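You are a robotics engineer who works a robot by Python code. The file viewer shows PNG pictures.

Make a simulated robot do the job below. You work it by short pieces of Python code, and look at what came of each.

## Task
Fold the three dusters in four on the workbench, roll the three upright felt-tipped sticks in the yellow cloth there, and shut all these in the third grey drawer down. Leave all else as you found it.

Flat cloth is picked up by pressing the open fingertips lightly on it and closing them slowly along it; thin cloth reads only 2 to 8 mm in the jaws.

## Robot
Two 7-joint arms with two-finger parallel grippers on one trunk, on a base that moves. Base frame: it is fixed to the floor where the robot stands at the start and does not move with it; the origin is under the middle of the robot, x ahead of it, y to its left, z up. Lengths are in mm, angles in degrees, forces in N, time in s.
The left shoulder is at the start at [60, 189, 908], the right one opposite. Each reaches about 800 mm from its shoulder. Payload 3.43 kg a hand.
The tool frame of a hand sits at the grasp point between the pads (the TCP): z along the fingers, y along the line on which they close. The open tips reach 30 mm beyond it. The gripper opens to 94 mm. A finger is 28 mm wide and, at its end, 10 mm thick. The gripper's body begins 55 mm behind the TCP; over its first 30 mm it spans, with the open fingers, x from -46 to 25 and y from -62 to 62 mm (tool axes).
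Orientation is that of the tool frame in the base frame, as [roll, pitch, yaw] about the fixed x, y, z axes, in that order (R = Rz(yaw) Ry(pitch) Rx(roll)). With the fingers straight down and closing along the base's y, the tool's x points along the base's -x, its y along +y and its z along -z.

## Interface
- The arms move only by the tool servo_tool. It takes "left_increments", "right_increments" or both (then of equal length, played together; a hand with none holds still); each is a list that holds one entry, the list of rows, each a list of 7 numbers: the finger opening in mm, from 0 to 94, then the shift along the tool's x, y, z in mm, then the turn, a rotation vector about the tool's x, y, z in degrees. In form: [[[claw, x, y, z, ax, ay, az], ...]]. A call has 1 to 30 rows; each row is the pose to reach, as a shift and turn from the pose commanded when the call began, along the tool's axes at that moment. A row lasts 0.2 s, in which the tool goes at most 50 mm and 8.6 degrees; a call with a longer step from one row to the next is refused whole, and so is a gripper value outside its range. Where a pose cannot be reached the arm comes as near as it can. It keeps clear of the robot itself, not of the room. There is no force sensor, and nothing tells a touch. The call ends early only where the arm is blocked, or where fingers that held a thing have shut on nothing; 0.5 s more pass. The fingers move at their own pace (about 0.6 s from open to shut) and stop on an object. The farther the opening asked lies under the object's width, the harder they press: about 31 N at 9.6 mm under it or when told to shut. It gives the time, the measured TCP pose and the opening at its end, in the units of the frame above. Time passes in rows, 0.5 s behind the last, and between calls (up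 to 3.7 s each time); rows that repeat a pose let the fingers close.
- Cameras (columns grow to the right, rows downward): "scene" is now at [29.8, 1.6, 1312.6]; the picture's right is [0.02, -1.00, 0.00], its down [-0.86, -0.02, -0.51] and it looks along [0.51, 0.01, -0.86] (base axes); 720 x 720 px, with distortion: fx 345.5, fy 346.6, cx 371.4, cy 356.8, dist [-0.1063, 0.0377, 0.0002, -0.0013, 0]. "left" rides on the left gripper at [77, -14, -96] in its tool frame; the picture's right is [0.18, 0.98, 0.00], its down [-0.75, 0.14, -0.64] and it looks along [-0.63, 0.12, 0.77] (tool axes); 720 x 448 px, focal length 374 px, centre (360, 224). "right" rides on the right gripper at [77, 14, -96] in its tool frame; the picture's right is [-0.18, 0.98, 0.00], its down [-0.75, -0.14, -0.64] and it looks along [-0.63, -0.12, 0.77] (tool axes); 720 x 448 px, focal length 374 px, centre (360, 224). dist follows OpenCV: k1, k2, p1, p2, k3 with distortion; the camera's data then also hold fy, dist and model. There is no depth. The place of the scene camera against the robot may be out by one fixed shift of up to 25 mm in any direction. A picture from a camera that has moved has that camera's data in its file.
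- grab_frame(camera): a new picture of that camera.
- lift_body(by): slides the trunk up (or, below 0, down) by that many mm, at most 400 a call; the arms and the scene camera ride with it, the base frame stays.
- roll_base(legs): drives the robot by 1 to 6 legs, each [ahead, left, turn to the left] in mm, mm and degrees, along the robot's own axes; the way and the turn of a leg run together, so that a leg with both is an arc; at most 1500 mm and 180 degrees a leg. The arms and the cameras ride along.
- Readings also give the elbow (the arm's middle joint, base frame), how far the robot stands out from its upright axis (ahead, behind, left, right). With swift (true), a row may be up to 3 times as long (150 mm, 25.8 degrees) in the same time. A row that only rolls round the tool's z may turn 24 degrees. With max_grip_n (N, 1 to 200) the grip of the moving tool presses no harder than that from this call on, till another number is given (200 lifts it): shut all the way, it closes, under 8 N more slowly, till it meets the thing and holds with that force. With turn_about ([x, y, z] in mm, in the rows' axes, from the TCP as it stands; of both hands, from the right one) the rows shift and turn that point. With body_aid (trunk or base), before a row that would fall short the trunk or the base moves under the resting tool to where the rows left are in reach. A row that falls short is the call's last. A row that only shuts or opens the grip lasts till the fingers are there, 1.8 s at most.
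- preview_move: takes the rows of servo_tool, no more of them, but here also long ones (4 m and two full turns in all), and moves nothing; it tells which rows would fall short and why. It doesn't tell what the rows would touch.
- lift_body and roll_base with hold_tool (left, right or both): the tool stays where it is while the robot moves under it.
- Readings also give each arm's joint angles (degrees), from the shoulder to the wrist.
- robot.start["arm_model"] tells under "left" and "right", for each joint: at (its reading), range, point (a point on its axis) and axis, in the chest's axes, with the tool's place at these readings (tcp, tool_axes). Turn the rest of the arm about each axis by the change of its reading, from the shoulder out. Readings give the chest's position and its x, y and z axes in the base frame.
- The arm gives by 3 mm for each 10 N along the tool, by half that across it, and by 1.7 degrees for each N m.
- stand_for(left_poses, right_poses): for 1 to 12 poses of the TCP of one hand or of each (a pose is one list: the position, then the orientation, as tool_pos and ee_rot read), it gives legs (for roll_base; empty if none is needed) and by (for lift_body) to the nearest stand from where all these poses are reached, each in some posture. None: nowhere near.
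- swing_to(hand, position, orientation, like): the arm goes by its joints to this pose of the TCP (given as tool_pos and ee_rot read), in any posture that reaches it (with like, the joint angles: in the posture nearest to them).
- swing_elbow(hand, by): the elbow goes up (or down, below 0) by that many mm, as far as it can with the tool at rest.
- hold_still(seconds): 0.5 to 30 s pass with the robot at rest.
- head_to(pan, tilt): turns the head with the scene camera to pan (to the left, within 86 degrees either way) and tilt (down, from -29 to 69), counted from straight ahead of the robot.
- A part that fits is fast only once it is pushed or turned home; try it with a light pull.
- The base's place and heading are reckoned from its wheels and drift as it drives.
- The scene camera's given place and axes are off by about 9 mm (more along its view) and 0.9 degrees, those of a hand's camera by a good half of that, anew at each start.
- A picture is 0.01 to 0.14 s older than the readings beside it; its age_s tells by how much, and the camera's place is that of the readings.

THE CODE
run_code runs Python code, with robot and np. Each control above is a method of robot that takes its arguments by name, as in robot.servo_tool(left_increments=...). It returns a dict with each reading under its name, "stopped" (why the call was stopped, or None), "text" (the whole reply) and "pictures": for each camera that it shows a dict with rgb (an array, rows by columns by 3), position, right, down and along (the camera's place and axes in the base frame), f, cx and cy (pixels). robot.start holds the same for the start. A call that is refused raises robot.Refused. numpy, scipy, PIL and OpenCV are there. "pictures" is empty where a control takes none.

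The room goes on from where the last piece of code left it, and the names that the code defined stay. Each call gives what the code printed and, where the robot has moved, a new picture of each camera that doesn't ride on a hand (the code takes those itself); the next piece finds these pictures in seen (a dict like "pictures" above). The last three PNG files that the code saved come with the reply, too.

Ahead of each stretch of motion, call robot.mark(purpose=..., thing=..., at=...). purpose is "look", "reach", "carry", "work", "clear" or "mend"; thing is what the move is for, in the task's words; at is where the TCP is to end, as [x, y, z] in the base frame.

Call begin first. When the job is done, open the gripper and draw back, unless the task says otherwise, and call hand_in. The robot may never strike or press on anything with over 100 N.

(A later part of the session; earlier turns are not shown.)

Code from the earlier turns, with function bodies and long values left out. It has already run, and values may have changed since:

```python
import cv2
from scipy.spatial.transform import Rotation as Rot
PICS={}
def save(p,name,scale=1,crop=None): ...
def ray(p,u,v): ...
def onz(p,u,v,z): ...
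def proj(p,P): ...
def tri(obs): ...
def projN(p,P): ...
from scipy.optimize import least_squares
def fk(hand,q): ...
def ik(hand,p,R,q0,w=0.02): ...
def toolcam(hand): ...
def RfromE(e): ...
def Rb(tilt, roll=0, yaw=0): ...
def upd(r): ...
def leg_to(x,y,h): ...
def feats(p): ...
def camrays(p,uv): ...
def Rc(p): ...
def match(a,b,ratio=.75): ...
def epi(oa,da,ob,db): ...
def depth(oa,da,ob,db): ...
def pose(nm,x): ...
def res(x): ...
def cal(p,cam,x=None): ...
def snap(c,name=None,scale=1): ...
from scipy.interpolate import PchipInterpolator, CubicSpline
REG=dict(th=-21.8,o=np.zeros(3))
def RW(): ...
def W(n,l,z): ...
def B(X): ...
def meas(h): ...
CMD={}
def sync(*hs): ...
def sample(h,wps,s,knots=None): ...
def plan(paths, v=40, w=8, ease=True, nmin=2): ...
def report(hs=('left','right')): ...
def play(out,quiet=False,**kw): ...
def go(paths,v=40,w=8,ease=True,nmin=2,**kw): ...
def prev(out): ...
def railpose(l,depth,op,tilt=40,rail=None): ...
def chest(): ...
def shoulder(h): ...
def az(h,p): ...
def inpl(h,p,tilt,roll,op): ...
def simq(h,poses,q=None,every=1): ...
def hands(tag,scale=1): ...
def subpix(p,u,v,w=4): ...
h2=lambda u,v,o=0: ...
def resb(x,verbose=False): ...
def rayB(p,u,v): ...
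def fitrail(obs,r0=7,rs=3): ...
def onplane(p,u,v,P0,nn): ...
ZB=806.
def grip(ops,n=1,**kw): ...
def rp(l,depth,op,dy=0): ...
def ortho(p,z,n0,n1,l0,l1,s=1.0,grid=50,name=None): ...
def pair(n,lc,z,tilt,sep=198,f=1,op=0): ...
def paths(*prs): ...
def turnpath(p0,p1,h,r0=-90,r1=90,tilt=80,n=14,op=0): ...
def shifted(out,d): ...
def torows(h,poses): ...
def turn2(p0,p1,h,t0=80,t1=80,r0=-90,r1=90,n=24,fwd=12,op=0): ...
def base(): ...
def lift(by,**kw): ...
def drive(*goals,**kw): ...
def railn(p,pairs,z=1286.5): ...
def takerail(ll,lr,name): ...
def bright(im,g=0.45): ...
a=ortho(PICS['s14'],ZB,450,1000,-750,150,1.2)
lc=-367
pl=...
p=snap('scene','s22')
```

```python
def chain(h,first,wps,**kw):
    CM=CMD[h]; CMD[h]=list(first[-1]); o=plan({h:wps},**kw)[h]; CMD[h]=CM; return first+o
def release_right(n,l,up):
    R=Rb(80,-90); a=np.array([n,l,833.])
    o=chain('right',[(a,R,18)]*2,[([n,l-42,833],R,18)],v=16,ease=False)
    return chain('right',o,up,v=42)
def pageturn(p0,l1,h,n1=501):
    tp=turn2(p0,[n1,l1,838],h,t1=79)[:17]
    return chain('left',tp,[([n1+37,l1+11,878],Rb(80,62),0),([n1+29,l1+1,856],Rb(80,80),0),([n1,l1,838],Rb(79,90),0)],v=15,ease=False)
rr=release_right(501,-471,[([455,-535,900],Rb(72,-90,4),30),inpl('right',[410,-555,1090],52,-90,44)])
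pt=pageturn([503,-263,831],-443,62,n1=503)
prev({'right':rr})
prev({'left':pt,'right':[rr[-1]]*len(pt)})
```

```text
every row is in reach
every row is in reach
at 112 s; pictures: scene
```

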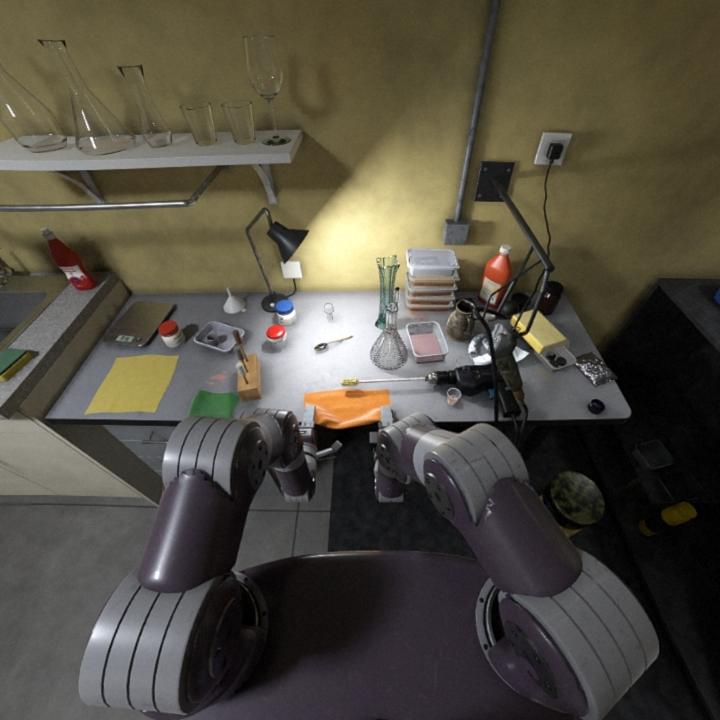

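```python
robot.mark(purpose='clear',thing='the orange duster',at=W(*rr[-1][0]).tolist())
play({'right':rr})
hands('19',1); p=snap('scene','s23'); ortho(p,ZB+5,440,680,-540,-200,3,grid=20,name='o')
```

```text
rows 14 t 114.8
right [ 409.6 -555.8 1087.6] err(tool) [0.8 2.2 1.1] rot [ 0.1 -0.   0.2] open 43.6 q [-8.4, 3.6, 42.6, 125.1, -0.1, -43.5, -89.8]
at 115 s; pictures: scene, hands.png, s23.png, o.png
```

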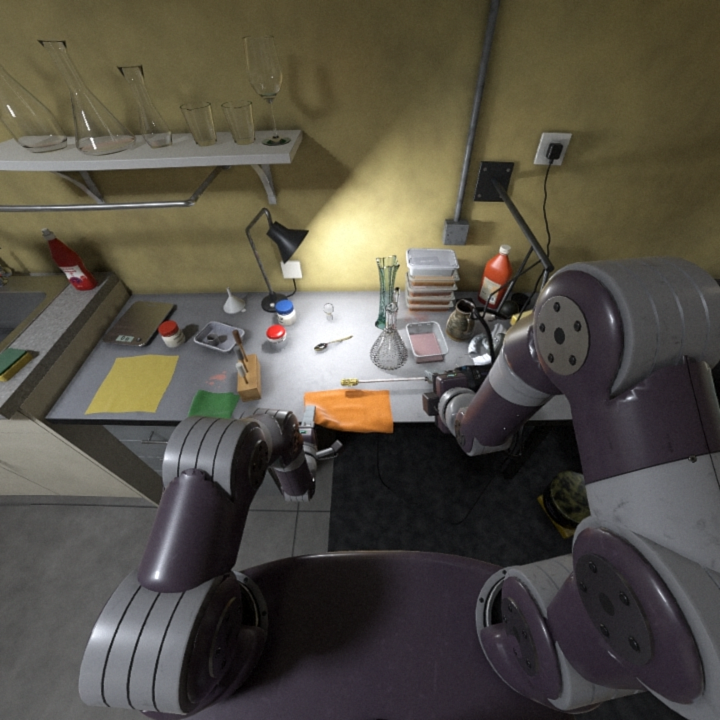

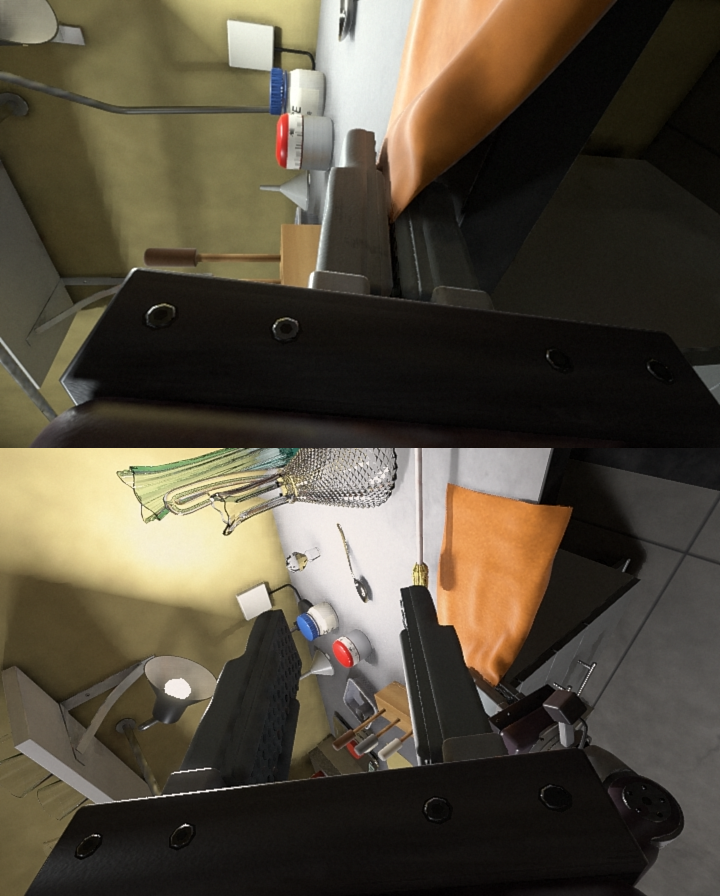

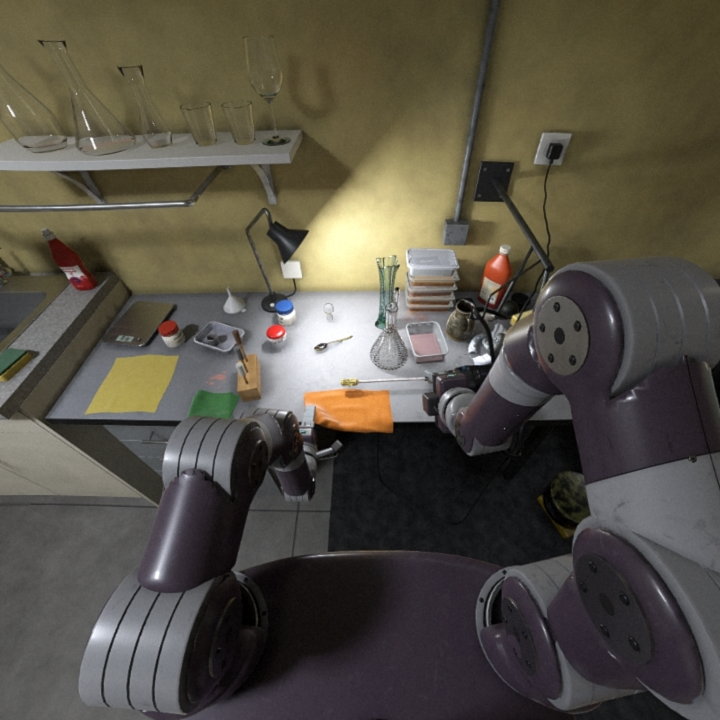

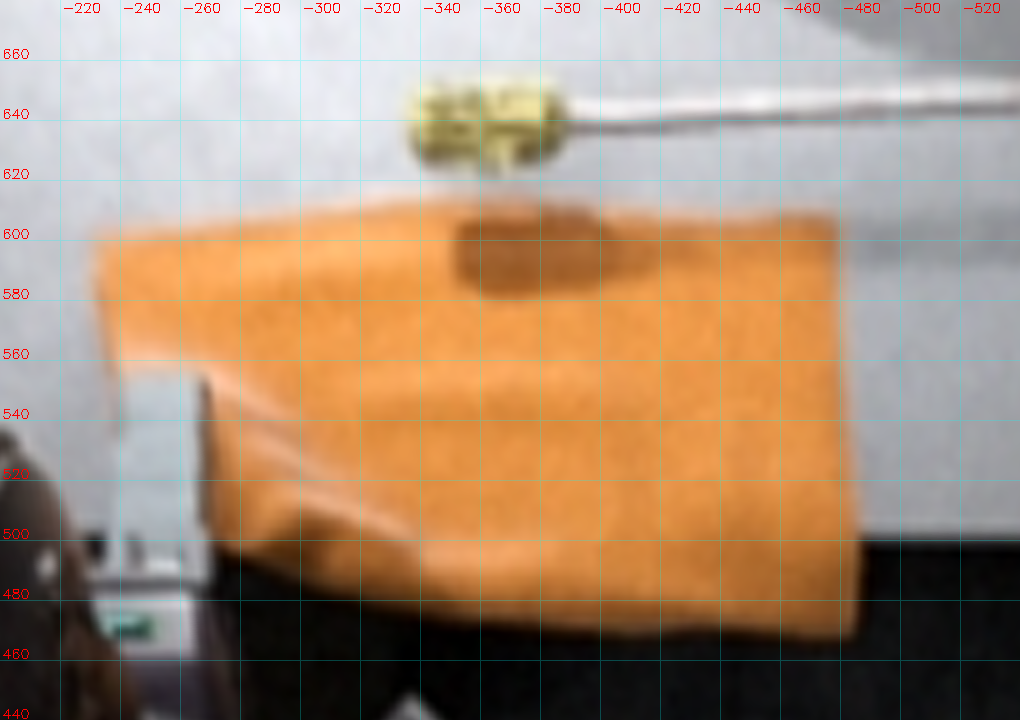

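```python
pt=pageturn([503,-263,831],-448,62,n1=504)
robot.mark(purpose='work',thing='the orange duster',at=W(*pt[-1][0]).tolist())
play({'left':pt})
hands('20',2); p=snap('scene','s24'); ortho(p,ZB+5,440,680,-540,-200,3,grid=20,name='o')
```

```text
rows 25 t 120.2
left [ 504.7 -448.4  836.5] err(tool) [-0.4 -1.3  1. ] rot [-0.2 -0.2  0.1] open 6.8 q [-37.5, 84.9, 34.1, 53.8, 38.1, -73.6, -94.6]
at 124 s; pictures: scene, hands.png, s24.png, o.png
```

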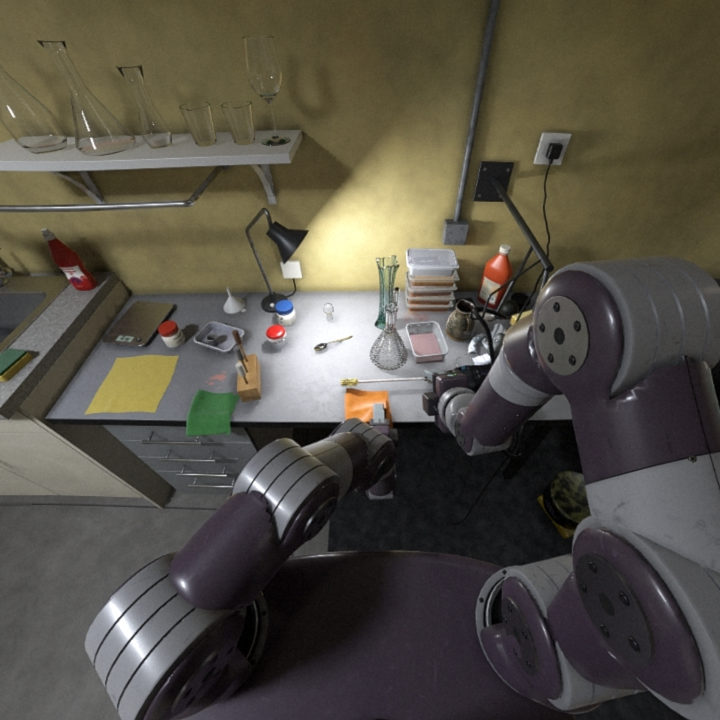

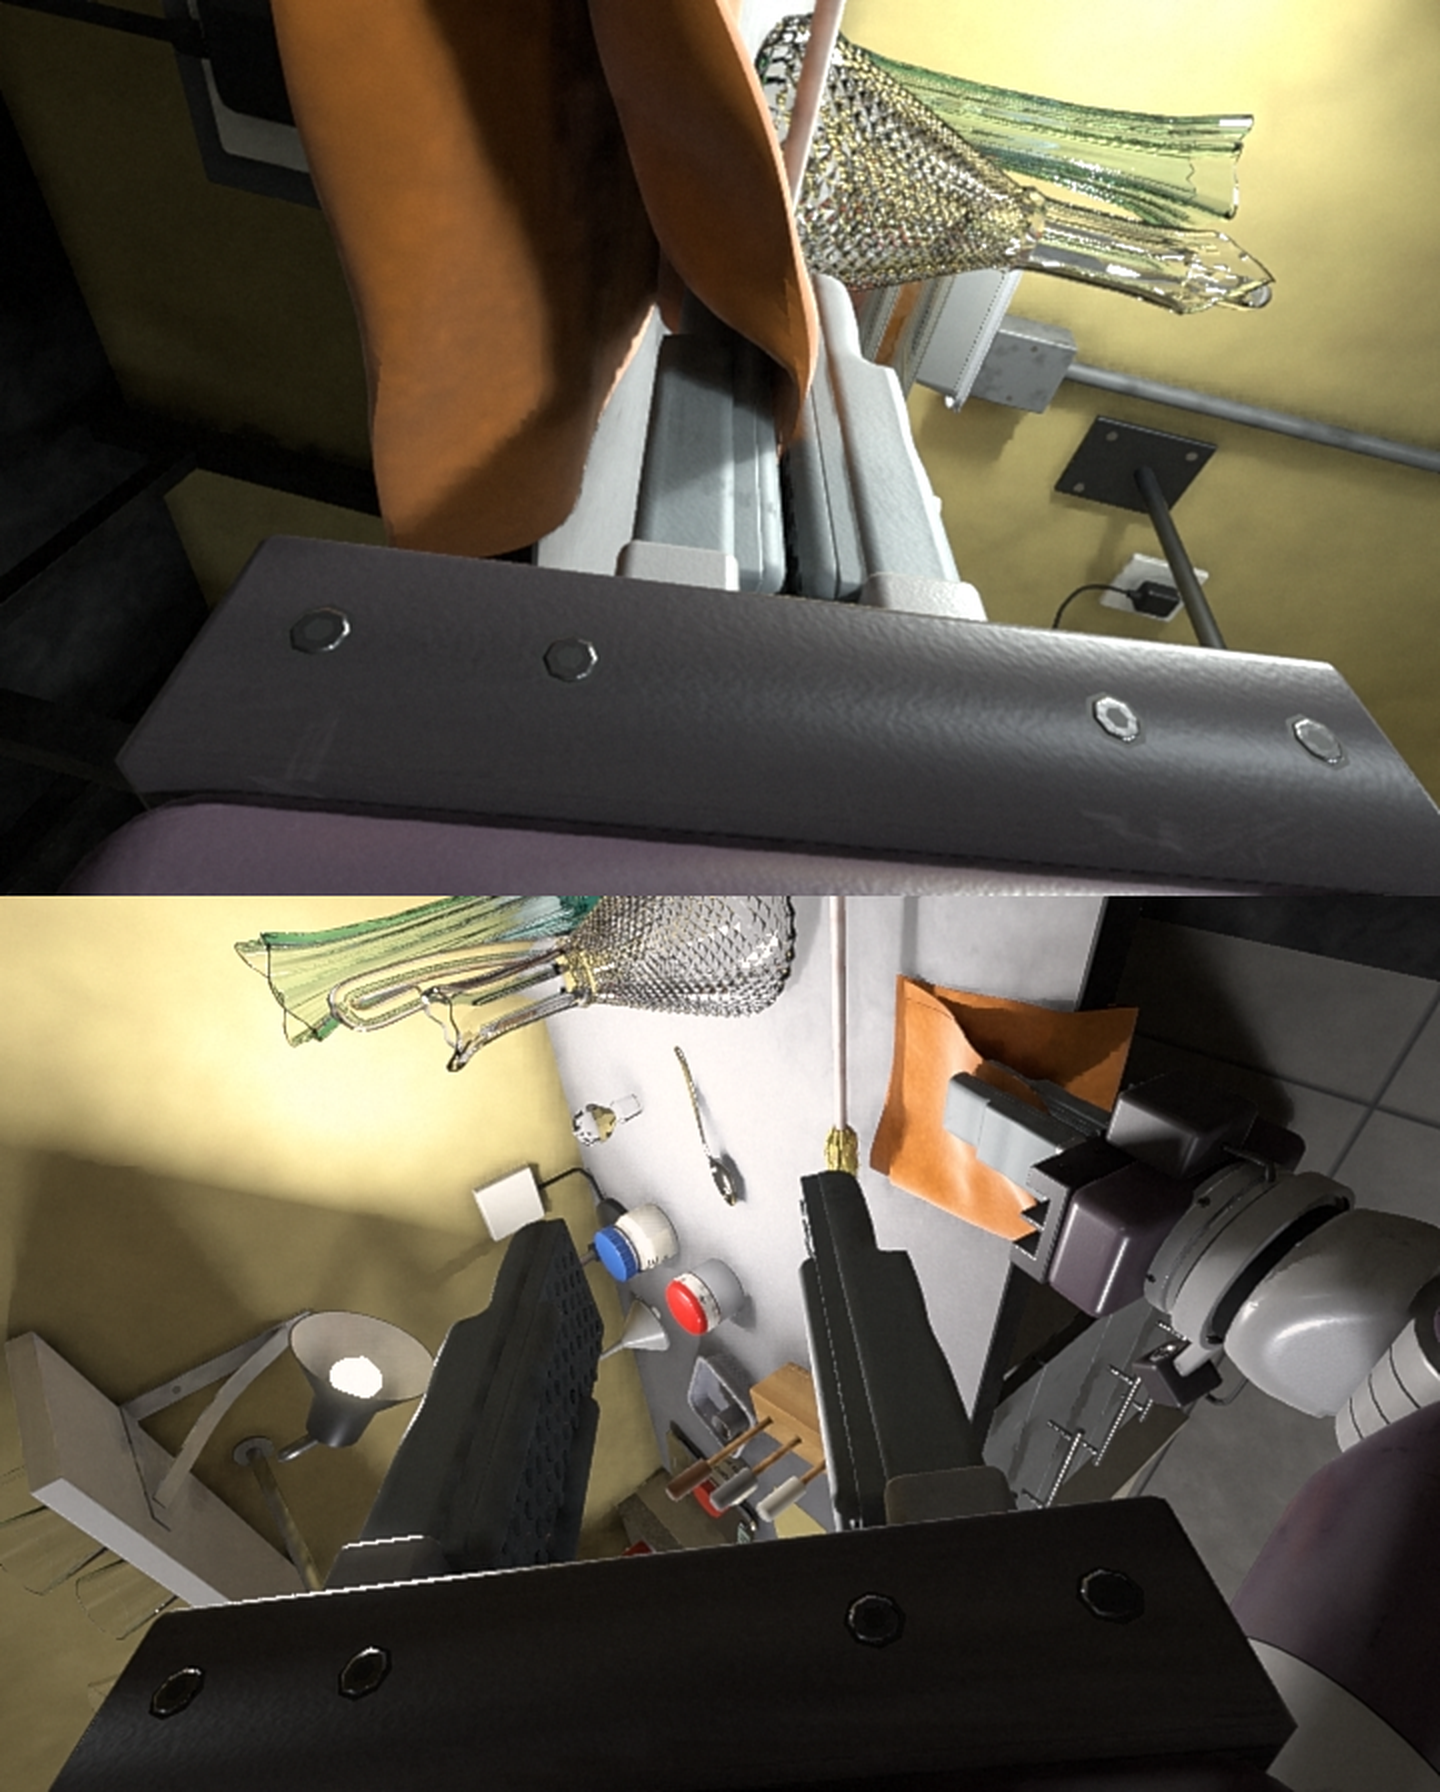

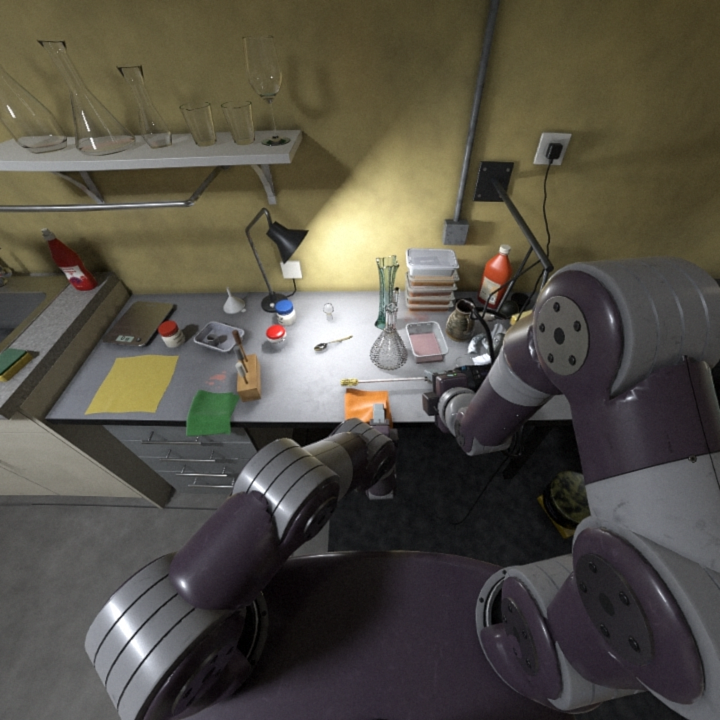

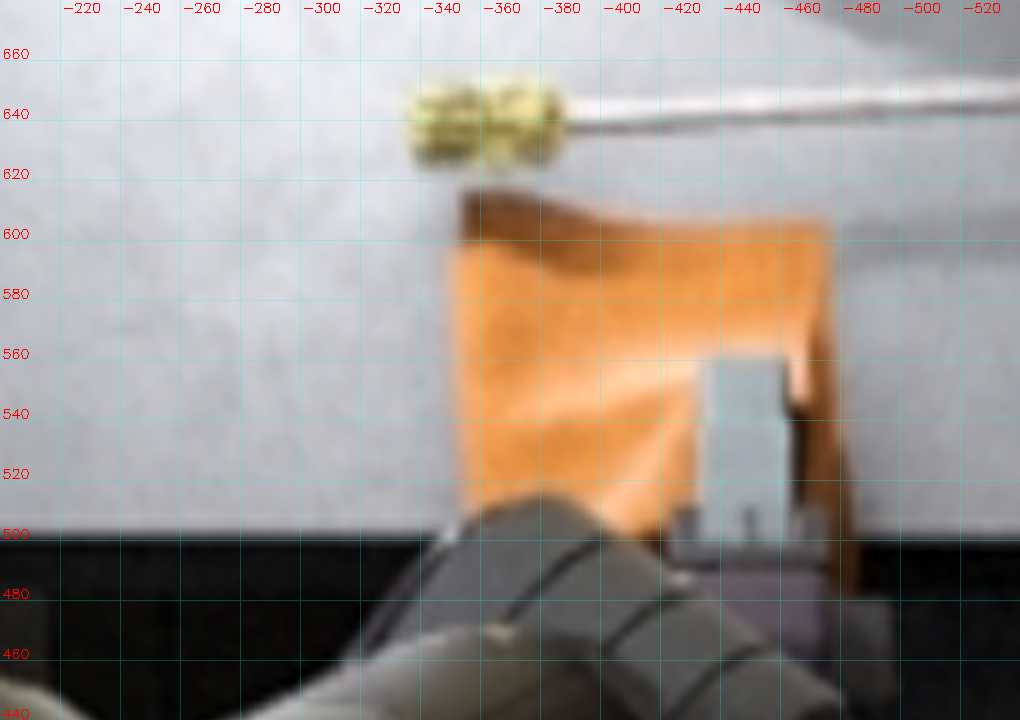

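```python
def release_left(n,l):
    o=[(np.array([n+1,l,838.]),Rb(79,88),0),(np.array([n+2,l,839.]),Rb(79,84),20)]
    return chain('left',o,[([n+2,l-1,846],Rb(78,38),24),([n,l-31,858],Rb(76,25),26),([n-45,l-28,905],Rb(70,10,-8),34)],v=14,ease=False)
rl=release_left(503,-453)
robot.mark(purpose='clear',thing='the orange duster',at=W(*rl[-1][0]).tolist())
play({'left':rl})
b0=base(); tgt=np.array([150,677]); d=np.array([tgt[0]-b0[0],tgt[1]-b0[1],0])
fl=railpose(789,-55,44); fr=railpose(596,-55,44)
pl=plan({'left':[inpl('left',[440,-385,1000],58,-20,40),inpl('left',[470,-335,1170],46,-60,44),inpl('left',[525,-315,1300],40,-85,44),(fl[0]-d,fl[1],44)],
         'right':[inpl('right',[420,-545,1140],49,-90,44),inpl('right',[460,-525,1220],44,-90,44),inpl('right',[525,-510,1305],40,-90,44),(fr[0]-d,fr[1],44)]},v=46)
prev(pl); print(fl[0]-d,fr[0]-d)
hands('21',1)
```

```text
rows 15 t 127.8
left [ 459.4 -481.5  902.9] err(tool) [ 1.4 -0.6  2.1] rot [-0.2  0.1  0.1] open 33.6 q [-42.2, 55.9, 51.6, 68.6, 34.9, -66.8, -12.5]
left hand would fall short: row 13, 14, 15, 16, 17, 18 (row 13: the arm can't take that pose from this posture; short by 36.0 mm and 7.0 degrees; another posture of the arm reaches the last pose; with body_aid the robot looks for a place from which the rows are in reach)
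[ 577.  -312.3 1351.8] [ 577.  -505.3 1351.8]
at 128 s; pictures: scene, hands.png
```

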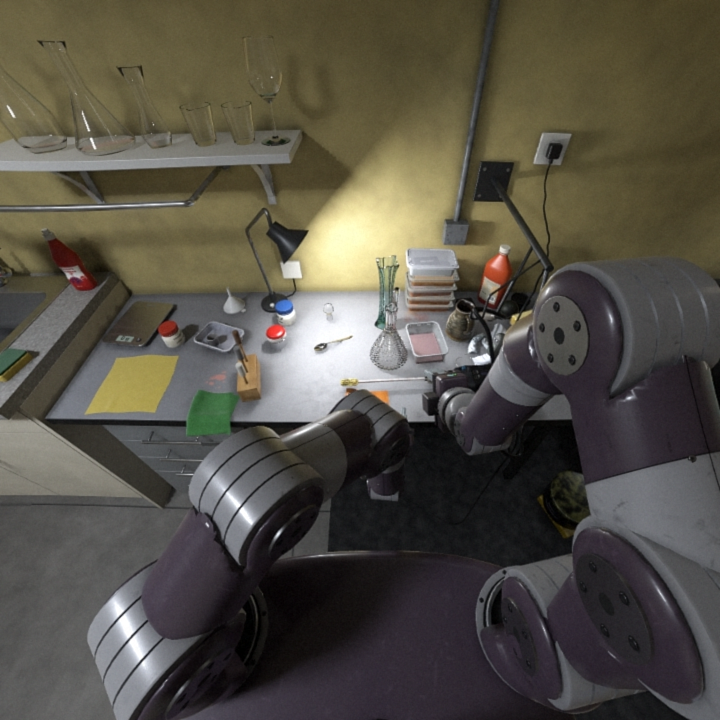

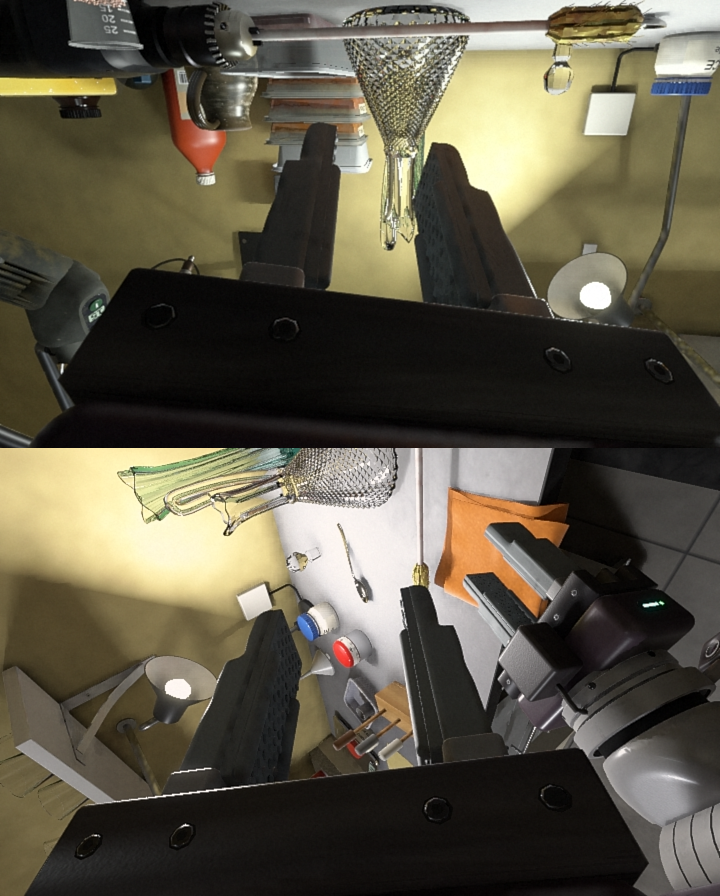

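```python
def decomp(h):
    p,R,o=CMD[h]; z=R[:,2]; yaw=np.degrees(np.arctan2(z[1],z[0])); tilt=np.degrees(np.arccos(-z[2]))
    if tilt<3: yaw=az(h,p)
    Rr=Rb(tilt,0,yaw).T@R; roll=np.degrees(np.arctan2(Rr[1,0],Rr[0,0]))
    return np.r_[p,tilt,roll,yaw-az(h,p),o]
def plan2(paths,v=44,w=8,ease=True):
    # waypoints: [n,l,z,tilt,roll,yaw or None (in the arm's plane),opening]
    A={}
    for h,wps in paths.items():
        A[h]=np.array([decomp(h)]+[[*x[:5],0 if x[5] is None else x[5]-az(h,x[:3]),x[6]] for x in wps],float)
    seg=np.max([np.maximum(np.linalg.norm(np.diff(a[:,:3],axis=0),axis=1)/v,np.linalg.norm(np.diff(a[:,3:6],axis=0),axis=1)/w) for a in A.values()],axis=0).clip(.3)
    k=np.r_[0,np.cumsum(seg)]/seg.sum(); k[-1]=1; n=int(np.ceil(seg.sum()))+(2 if ease else 0)
    while True:
        vel=np.ones(n)
        if ease and n>=5: vel[0]=vel[-1]=.4; vel[1]=vel[-2]=.8
        s=np.clip(np.cumsum(vel)/vel.sum(),0,1); out={}; ok=True
        for h,a in A.items():
            X=PchipInterpolator(k,a)(s)
            out[h]=[(x[:3],Rb(x[3],x[4],az(h,x[:3])+x[5]),x[6]) for x in X]
            PP=np.vstack([CMD[h][0],X[:,:3]]); RR=Rot.from_matrix([CMD[h][1]]+[o[1] for o in out[h]])
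            if np.linalg.norm(np.diff(PP,axis=0),axis=1).max()>49 or np.degrees((RR[:-1].inv()*RR[1:]).magnitude()).max()>8.45: ok=False
        if ok: return out
        n+=1
        if n>200: raise Exception('no plan')
pl=plan2({'left':[[440,-385,1000,58,-20,None,40],[470,-335,1170,46,-60,None,44],[515,-317,1290,41,-85,None,44],[*(fl[0]-d),40,-90,0,44]],
         'right':[[420,-545,1140,49,-90,None,44],[460,-525,1220,44,-90,None,44],[515,-510,1300,41,-90,None,44],[*(fr[0]-d),40,-90,0,44]]},v=46)
prev(pl); simq('left',pl['left'],every=2);
```

```text
every row is in reach
left 0 [ 455. -473.  910.] [-40  53  53  71  31 -67  -9] 0.0
left 2 [ 446. -439.  934.] [-32  42  58  82  16 -67   1] 0.0
left 4 [ 441. -406.  968.] [-24  31  58  92   4 -63  11] 0.0
left 6 [ 440. -382. 1007.] [-19  21  55 101   0 -55  22] 0.0
left 8 [ 445. -363. 1055.] [-17  12  49 108   0 -42  34] 0.0
left 10 [ 456. -348. 1111.] [-15   4  41 111   0 -26  47] 0.0
left 12 [ 470. -335. 1170.] [-13   0  33 109   0  -9  60] 0.0
left 14 [ 488. -324. 1232.] [-11  -2  28 102   0   9  74] 0.0
left 16 [ 517. -317. 1293.] [-9  3 20 91  0 25 85] 0.0
left 18 [ 564. -313. 1342.] [-10  14  12  74  -8  40 101] 0.0
left 19 [ 577. -312. 1352.] [-10  18  10  69  -9  44 104] 0.0
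at 128 s; pictures: scene
```

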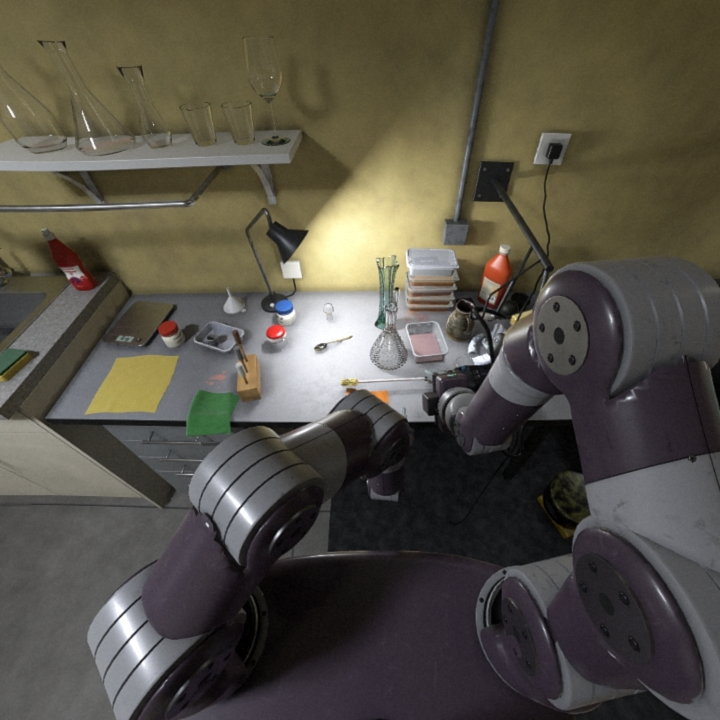

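```python
robot.mark(purpose='reach',thing='the blue duster',at=W(*fl[0]).tolist())
if play(pl):
    p=snap('scene','s25'); ortho(p,ZB+5,440,680,-540,-200,3,grid=20,name='o')
    drive((147,677,0)); report()
    hands('22',2); snap('scene','s26',2)
```

```text
rows 20 t 132.8
left [ 577.  -313.4 1350.9] err(tool) [1.2 0.6 0.7] rot [ 0.  -0.1  0.1] open 42.8 q [-10.7, 23.3, -2.1, 78.3, -10.2, 41.4, 105.5]
right [ 576.4 -506.8 1350.3] err(tool) [1.5 1.4 0.8] rot [ 0.3 -0.   0.1] open 43.6 q [-14.3, 19.1, 8.4, 70.9, -13.9, 43.1, -68.4]
drive None [] [135.  683.7   0.5]
left [ 747.7  802.  1348.8] err(tool) [0. 0. 0.] rot [0. 0. 0.] open 42.8 q [-10.7, 23.4, -2.3, 78.0, -10.0, 41.7, 105.3]
right [ 747.7  608.8 1348.2] err(tool) [0. 0. 0.] rot [0. 0. 0.] open 43.6 q [-14.3, 19.1, 8.3, 70.8, -13.8, 43.3, -68.5]
at 138 s; pictures: scene, o.png, hands.png, s26.png
```

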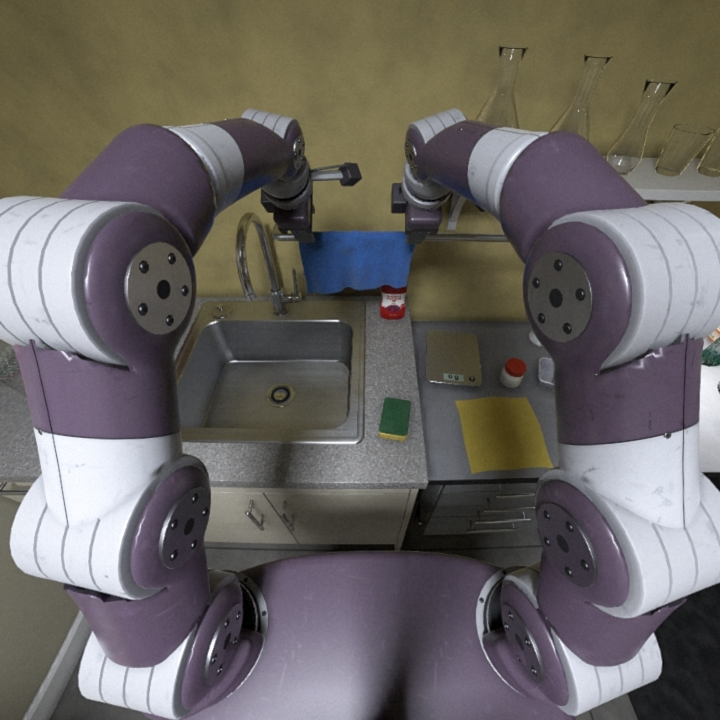

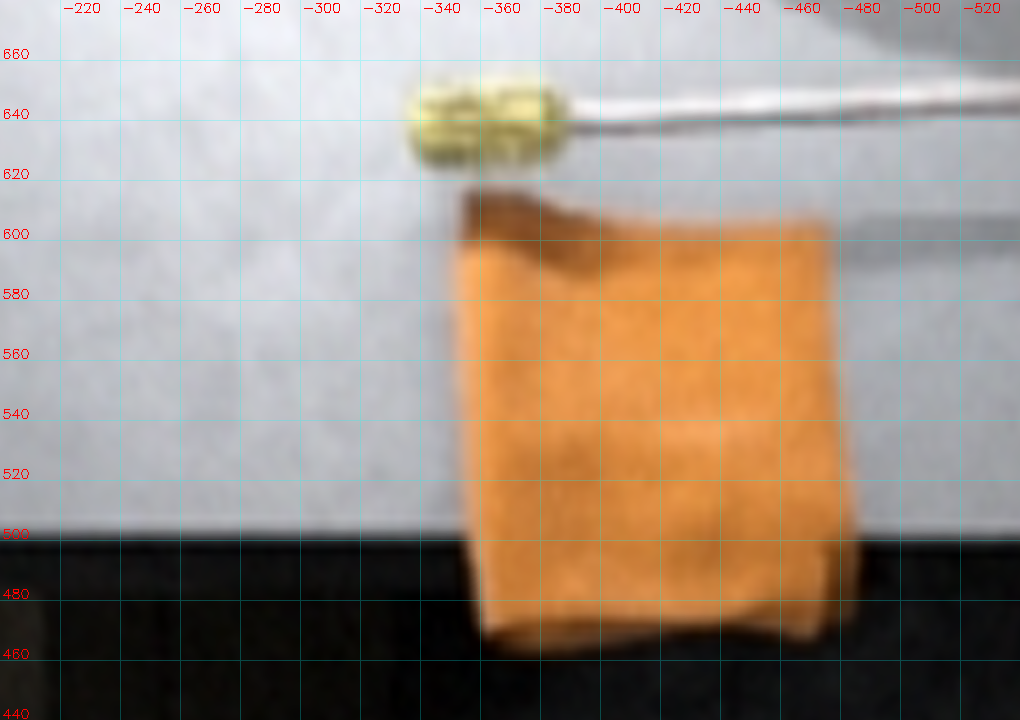

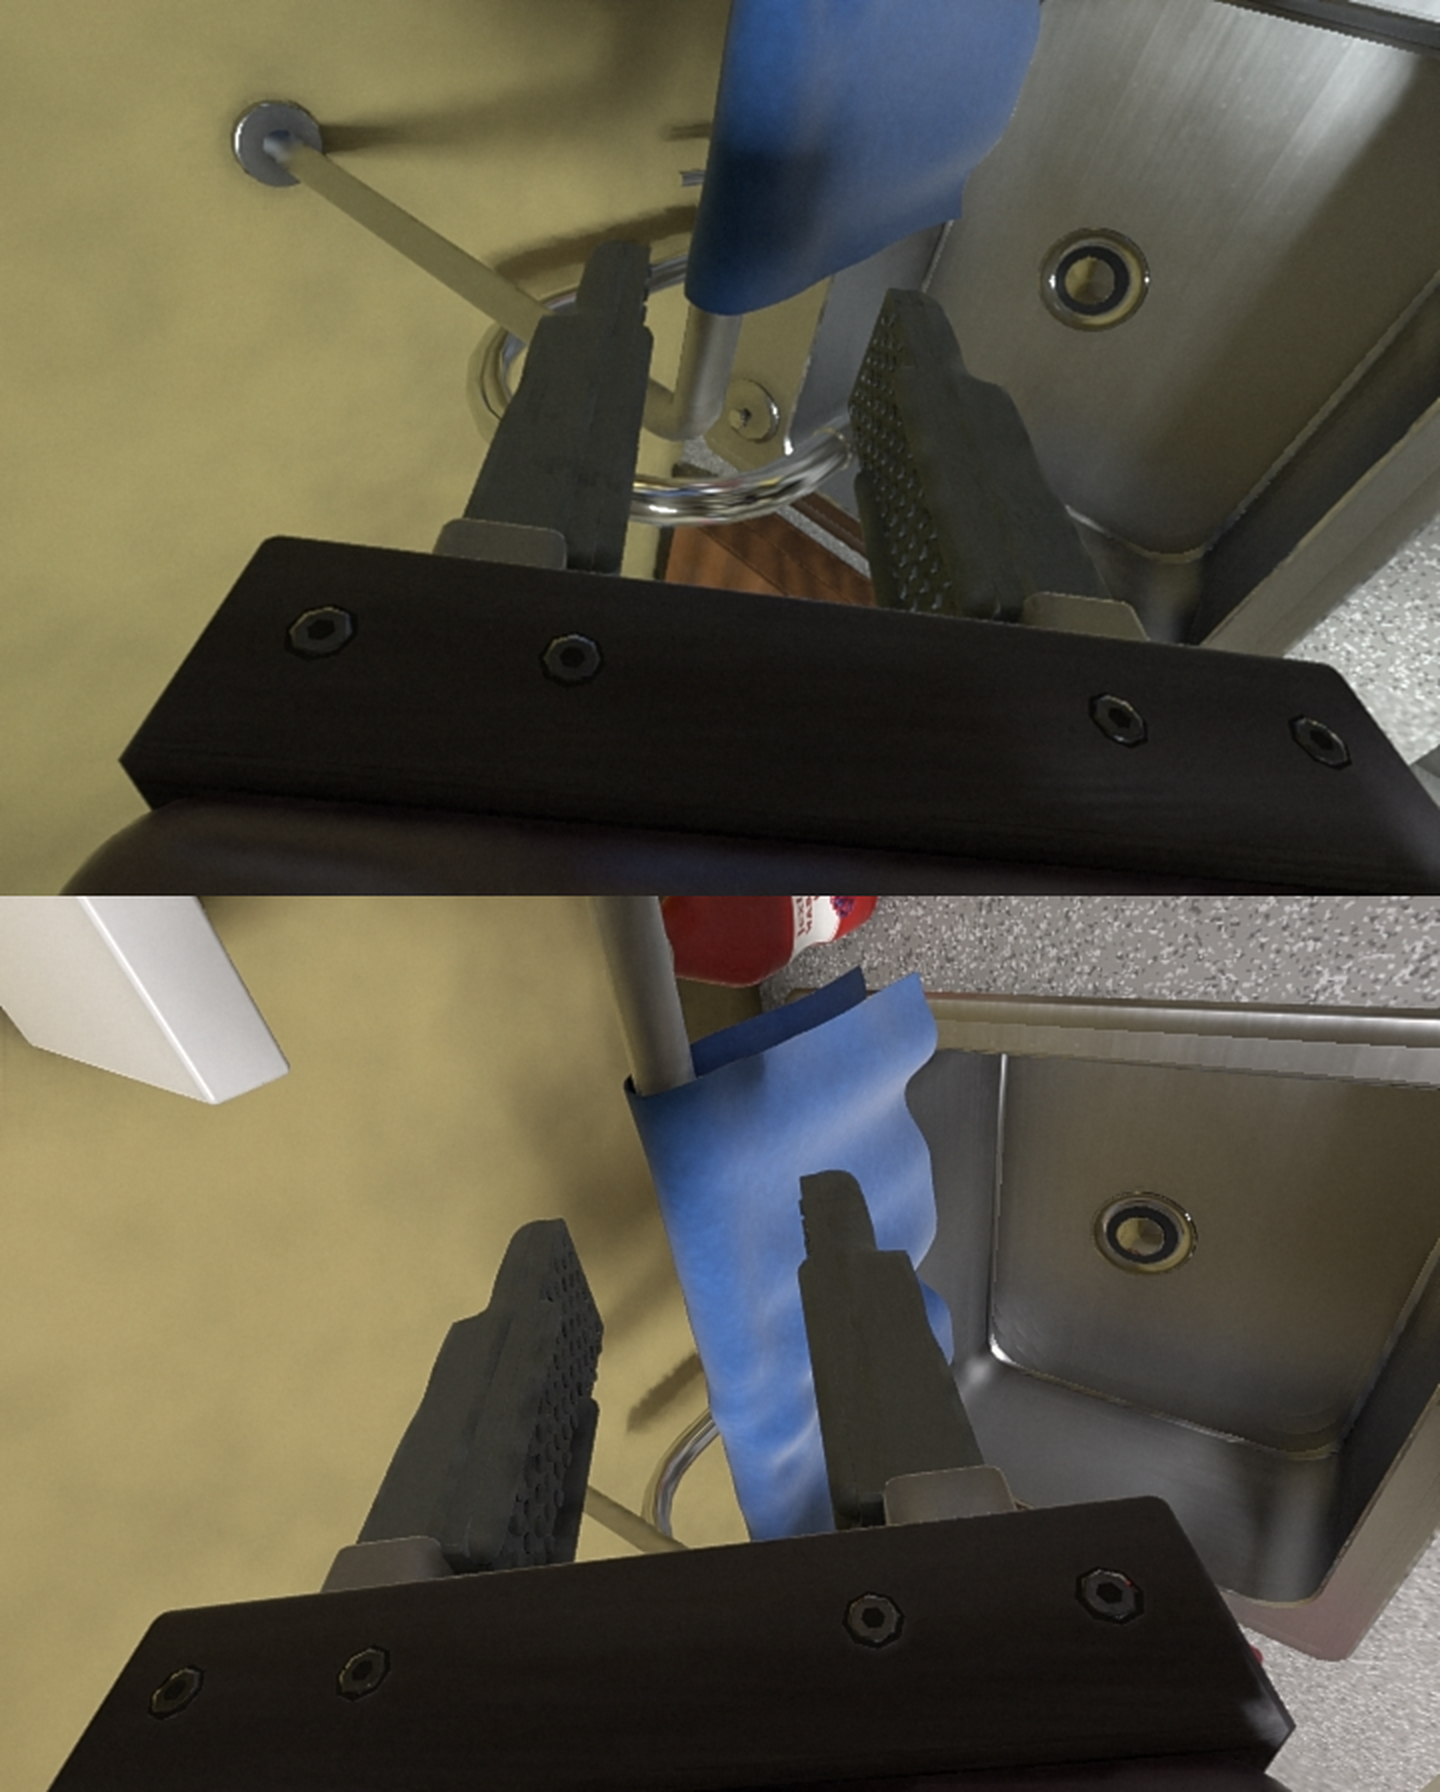

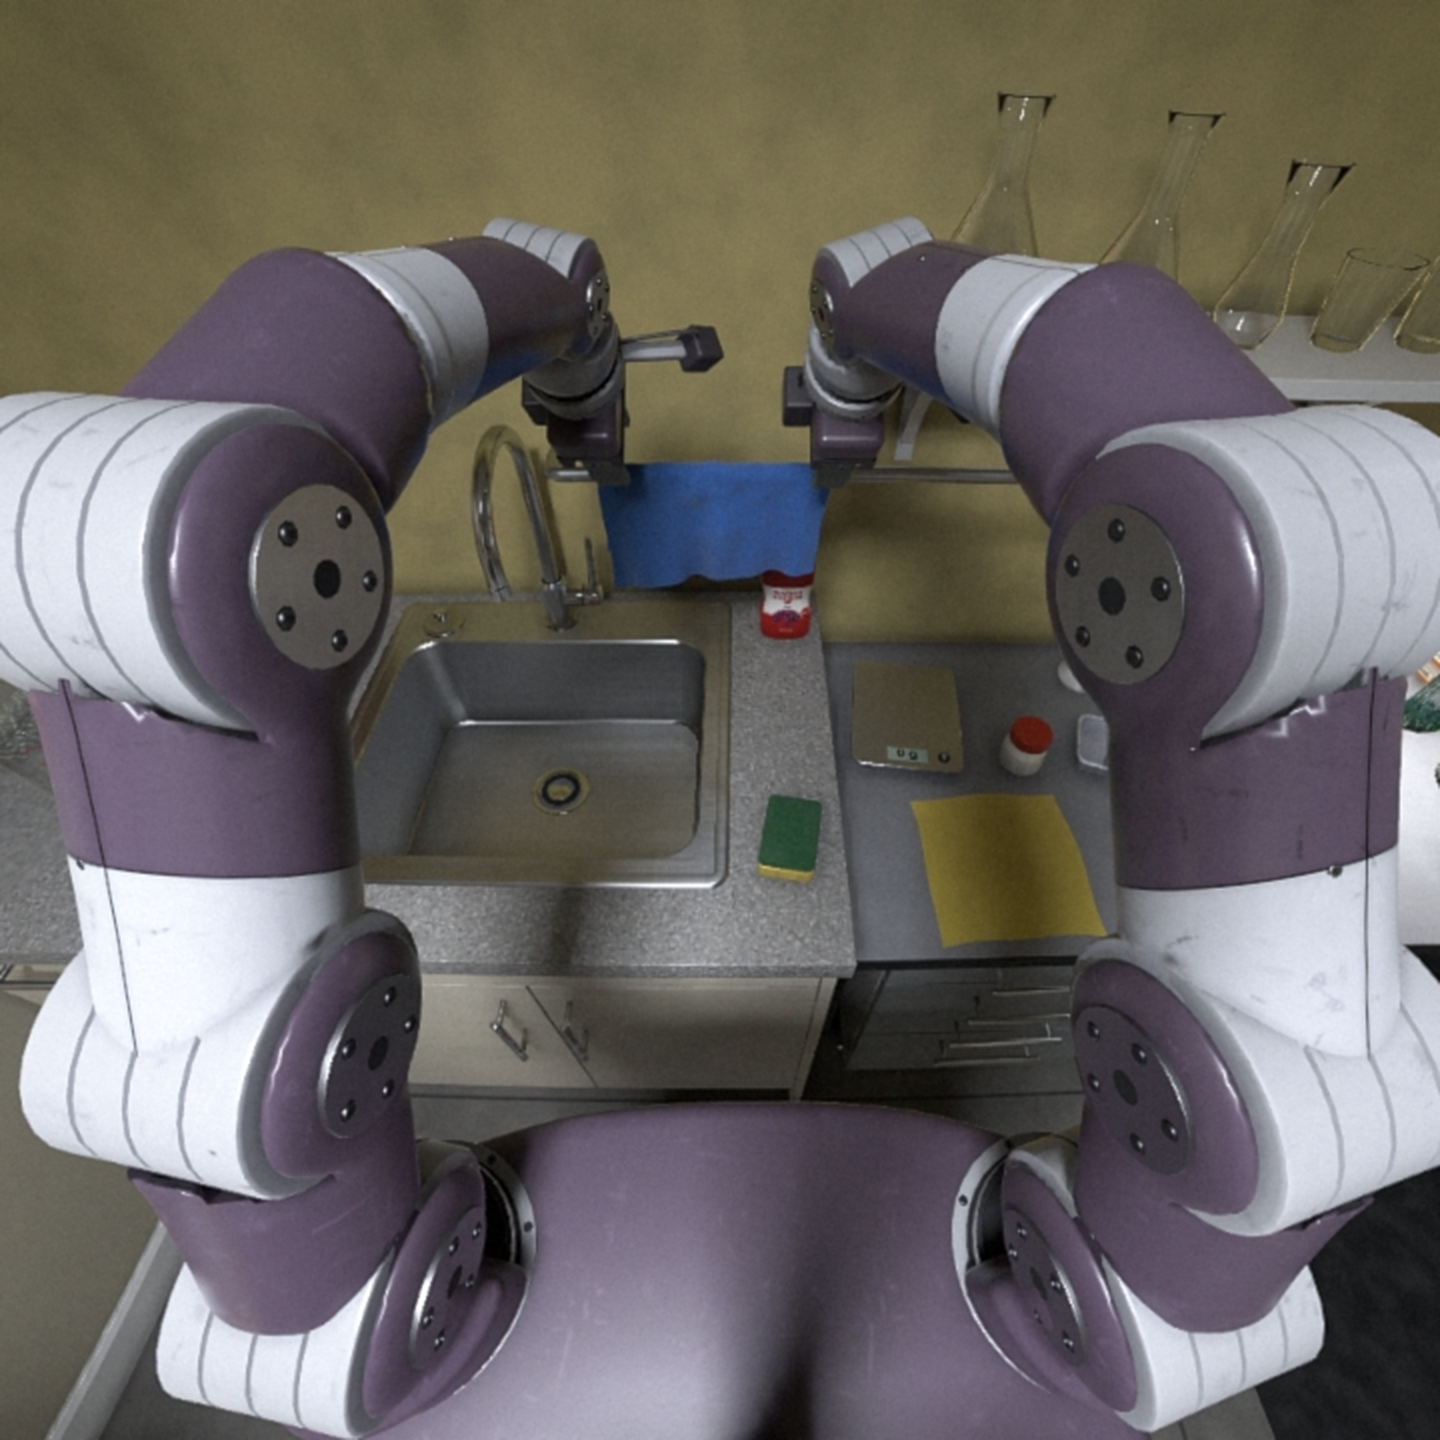

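```python
l,r_=PICS['l22'],PICS['r22']
print('L',railn(l,[(h2(688,315),h2(741,320)),(h2(676,385),h2(725,392))]),'R',railn(r_,[(h2(587,898,896),h2(660,898,896)),(h2(631,1070,896),h2(693,1060,896))]))
for p,uv in[(l,h2(715,314)),(r_,h2(662,1091,896))]: print(onplane(p,*uv,np.array([807,0,1287])-8*a,a)) if False else None
ax=Rb(40,-90)[:,2]
for p,uv in[(l,h2(715,314)),(r_,h2(662,1091,896))]: print(onplane(p,*uv,np.array([808,0,1287])-8*ax,ax))
def ycorners(p,uvs): return np.array([onplane(p,*subpix(p,*h2(*uv),3),[0,0,ZB+1],np.array([0,0,1.])) for uv in uvs])
print(ycorners(PICS['s19'],[(743,955),(917,945),(888,800),(737,806)]))
print(ycorners(PICS['s26'],[(943,947),(1106,934),(1053,795),(910,801)]))
save(np.vstack([l['rgb'][140:230,310:400],r_['rgb'][0:90,280:370]]),'c',7)
for uv in [(622,589),(700,576),(810,572)]: print('front bottom',onplane(PICS['s26'],*h2(*uv),[797,0,0],np.array([1.,0,0])))
print(onplane(PICS['s26'],*h2(720,463),[808,0,0],np.array([1.,0,0])))
```

```text
L [[805.3  18.2]
 [805.2  18.2]] R [[807.1  22.5]
 [807.5  22.8]]
[ 801.3  829.8 1291.8]
[ 802.3  595.  1292.7]
[[527.7 418.  807. ]
 [535.3 201.9 807. ]
 [754.6 208.  807. ]
 [746.9 424.6 807. ]]
[[524.6 435.4 807. ]
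 [533.5 218.3 807. ]
 [753.7 227.2 807. ]
 [743.5 444.3 807. ]]
front bottom [ 797.   822.8 1150.8]
front bottom [ 797.   734.4 1168.5]
front bottom [ 797.   613.6 1174.2]
[ 808.   709.7 1297.9]
at 138 s; pictures: c.png
```

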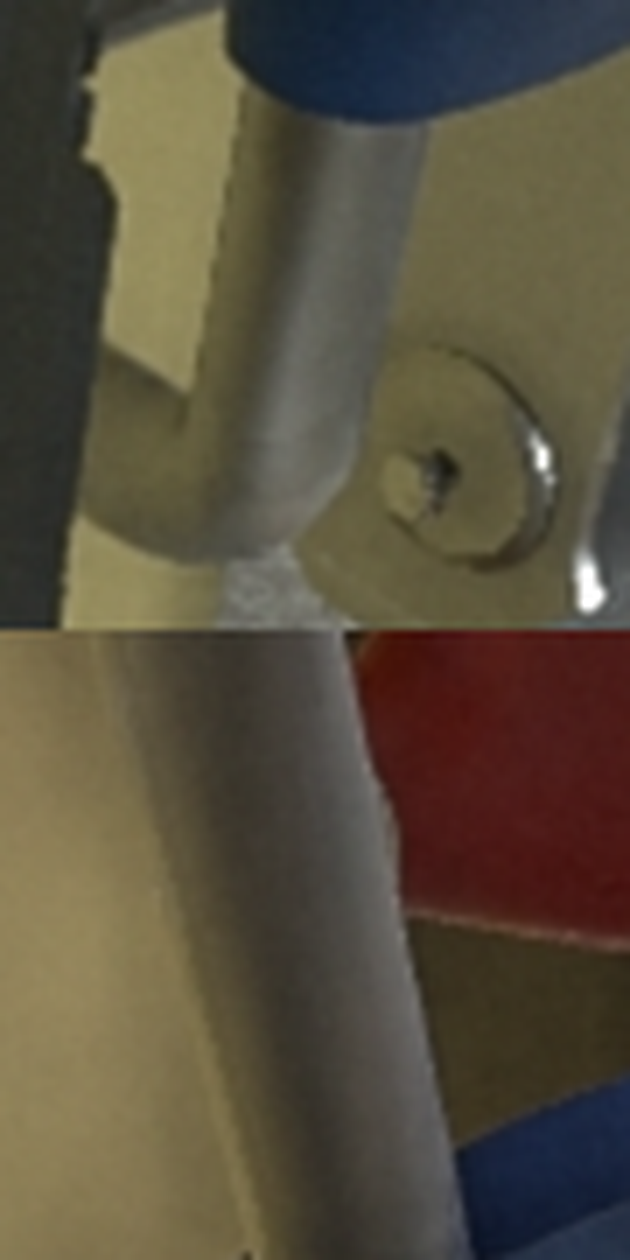

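```python
YREF=np.array([[530.5,416],[537.9,198.9],[756.6,205.8],[747.7,421.3]])
def register(obsB,ref):
    A=np.array([W(*q)[:2] for q in obsB]); ref=np.array(ref,float)
    def f(x):
        c,s=np.cos(np.radians(x[0])),np.sin(np.radians(x[0])); return (ref@np.array([[c,s],[-s,c]])+x[1:]-A).ravel()
    s=least_squares(f,[REG['th'],*REG['o'][:2]]); REG['th']=s.x[0]; REG['o']=np.array([*s.x[1:],0]); sync(); print('REG',s.x,'res',abs(s.fun).max(),'base',base())
OLD=dict(REG)
l10=PICS['l10']
im=cv2.resize(l10['rgb'][230:400,0:120],None,fx=7,fy=7,interpolation=cv2.INTER_CUBIC)
for n,c in((797,(255,255,0)),(828,(0,255,0))):
  for z in(1170,):
    P=[ (proj(l10,W(n,ll,z))-[0,230]+.5)*7 for ll in(580,640,700,760,805)]
    for q in P: cv2.circle(im,tuple(q.astype(int)),4,c,-1)
l8=PICS['l8']
im2=cv2.resize(l8['rgb'][278:448,0:120],None,fx=7,fy=7,interpolation=cv2.INTER_CUBIC)
save(bright(np.hstack([im,im2]),.7),'c')
register(ycorners(PICS['s26'],[(943,947),(1106,934),(1053,795),(910,801)]),YREF)
print('L',railn(l,[(h2(688,315),h2(741,320)),(h2(676,385),h2(725,392))]),'R',railn(r_,[(h2(590,898,896),h2(660,898,896)),(h2(632,1070,896),h2(693,1060,896))]))
for p,uv in[(l,h2(715,314)),(r_,h2(662,1091,896))]: print(onplane(p,*uv,np.array([811,0,1287])-8*ax,ax))
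```

```text
REG [-21.3   4.2  14.1] res 1.577576574195973 base [142.7 667.8  -0. ]
L [[814.4  18.3]
 [814.6  18.3]] R [[813.   21.5]
 [814.1  22.5]]
[ 808.1  805.3 1295. ]
[ 807.3  571.7 1294.3]
at 138 s; pictures: c.png
```

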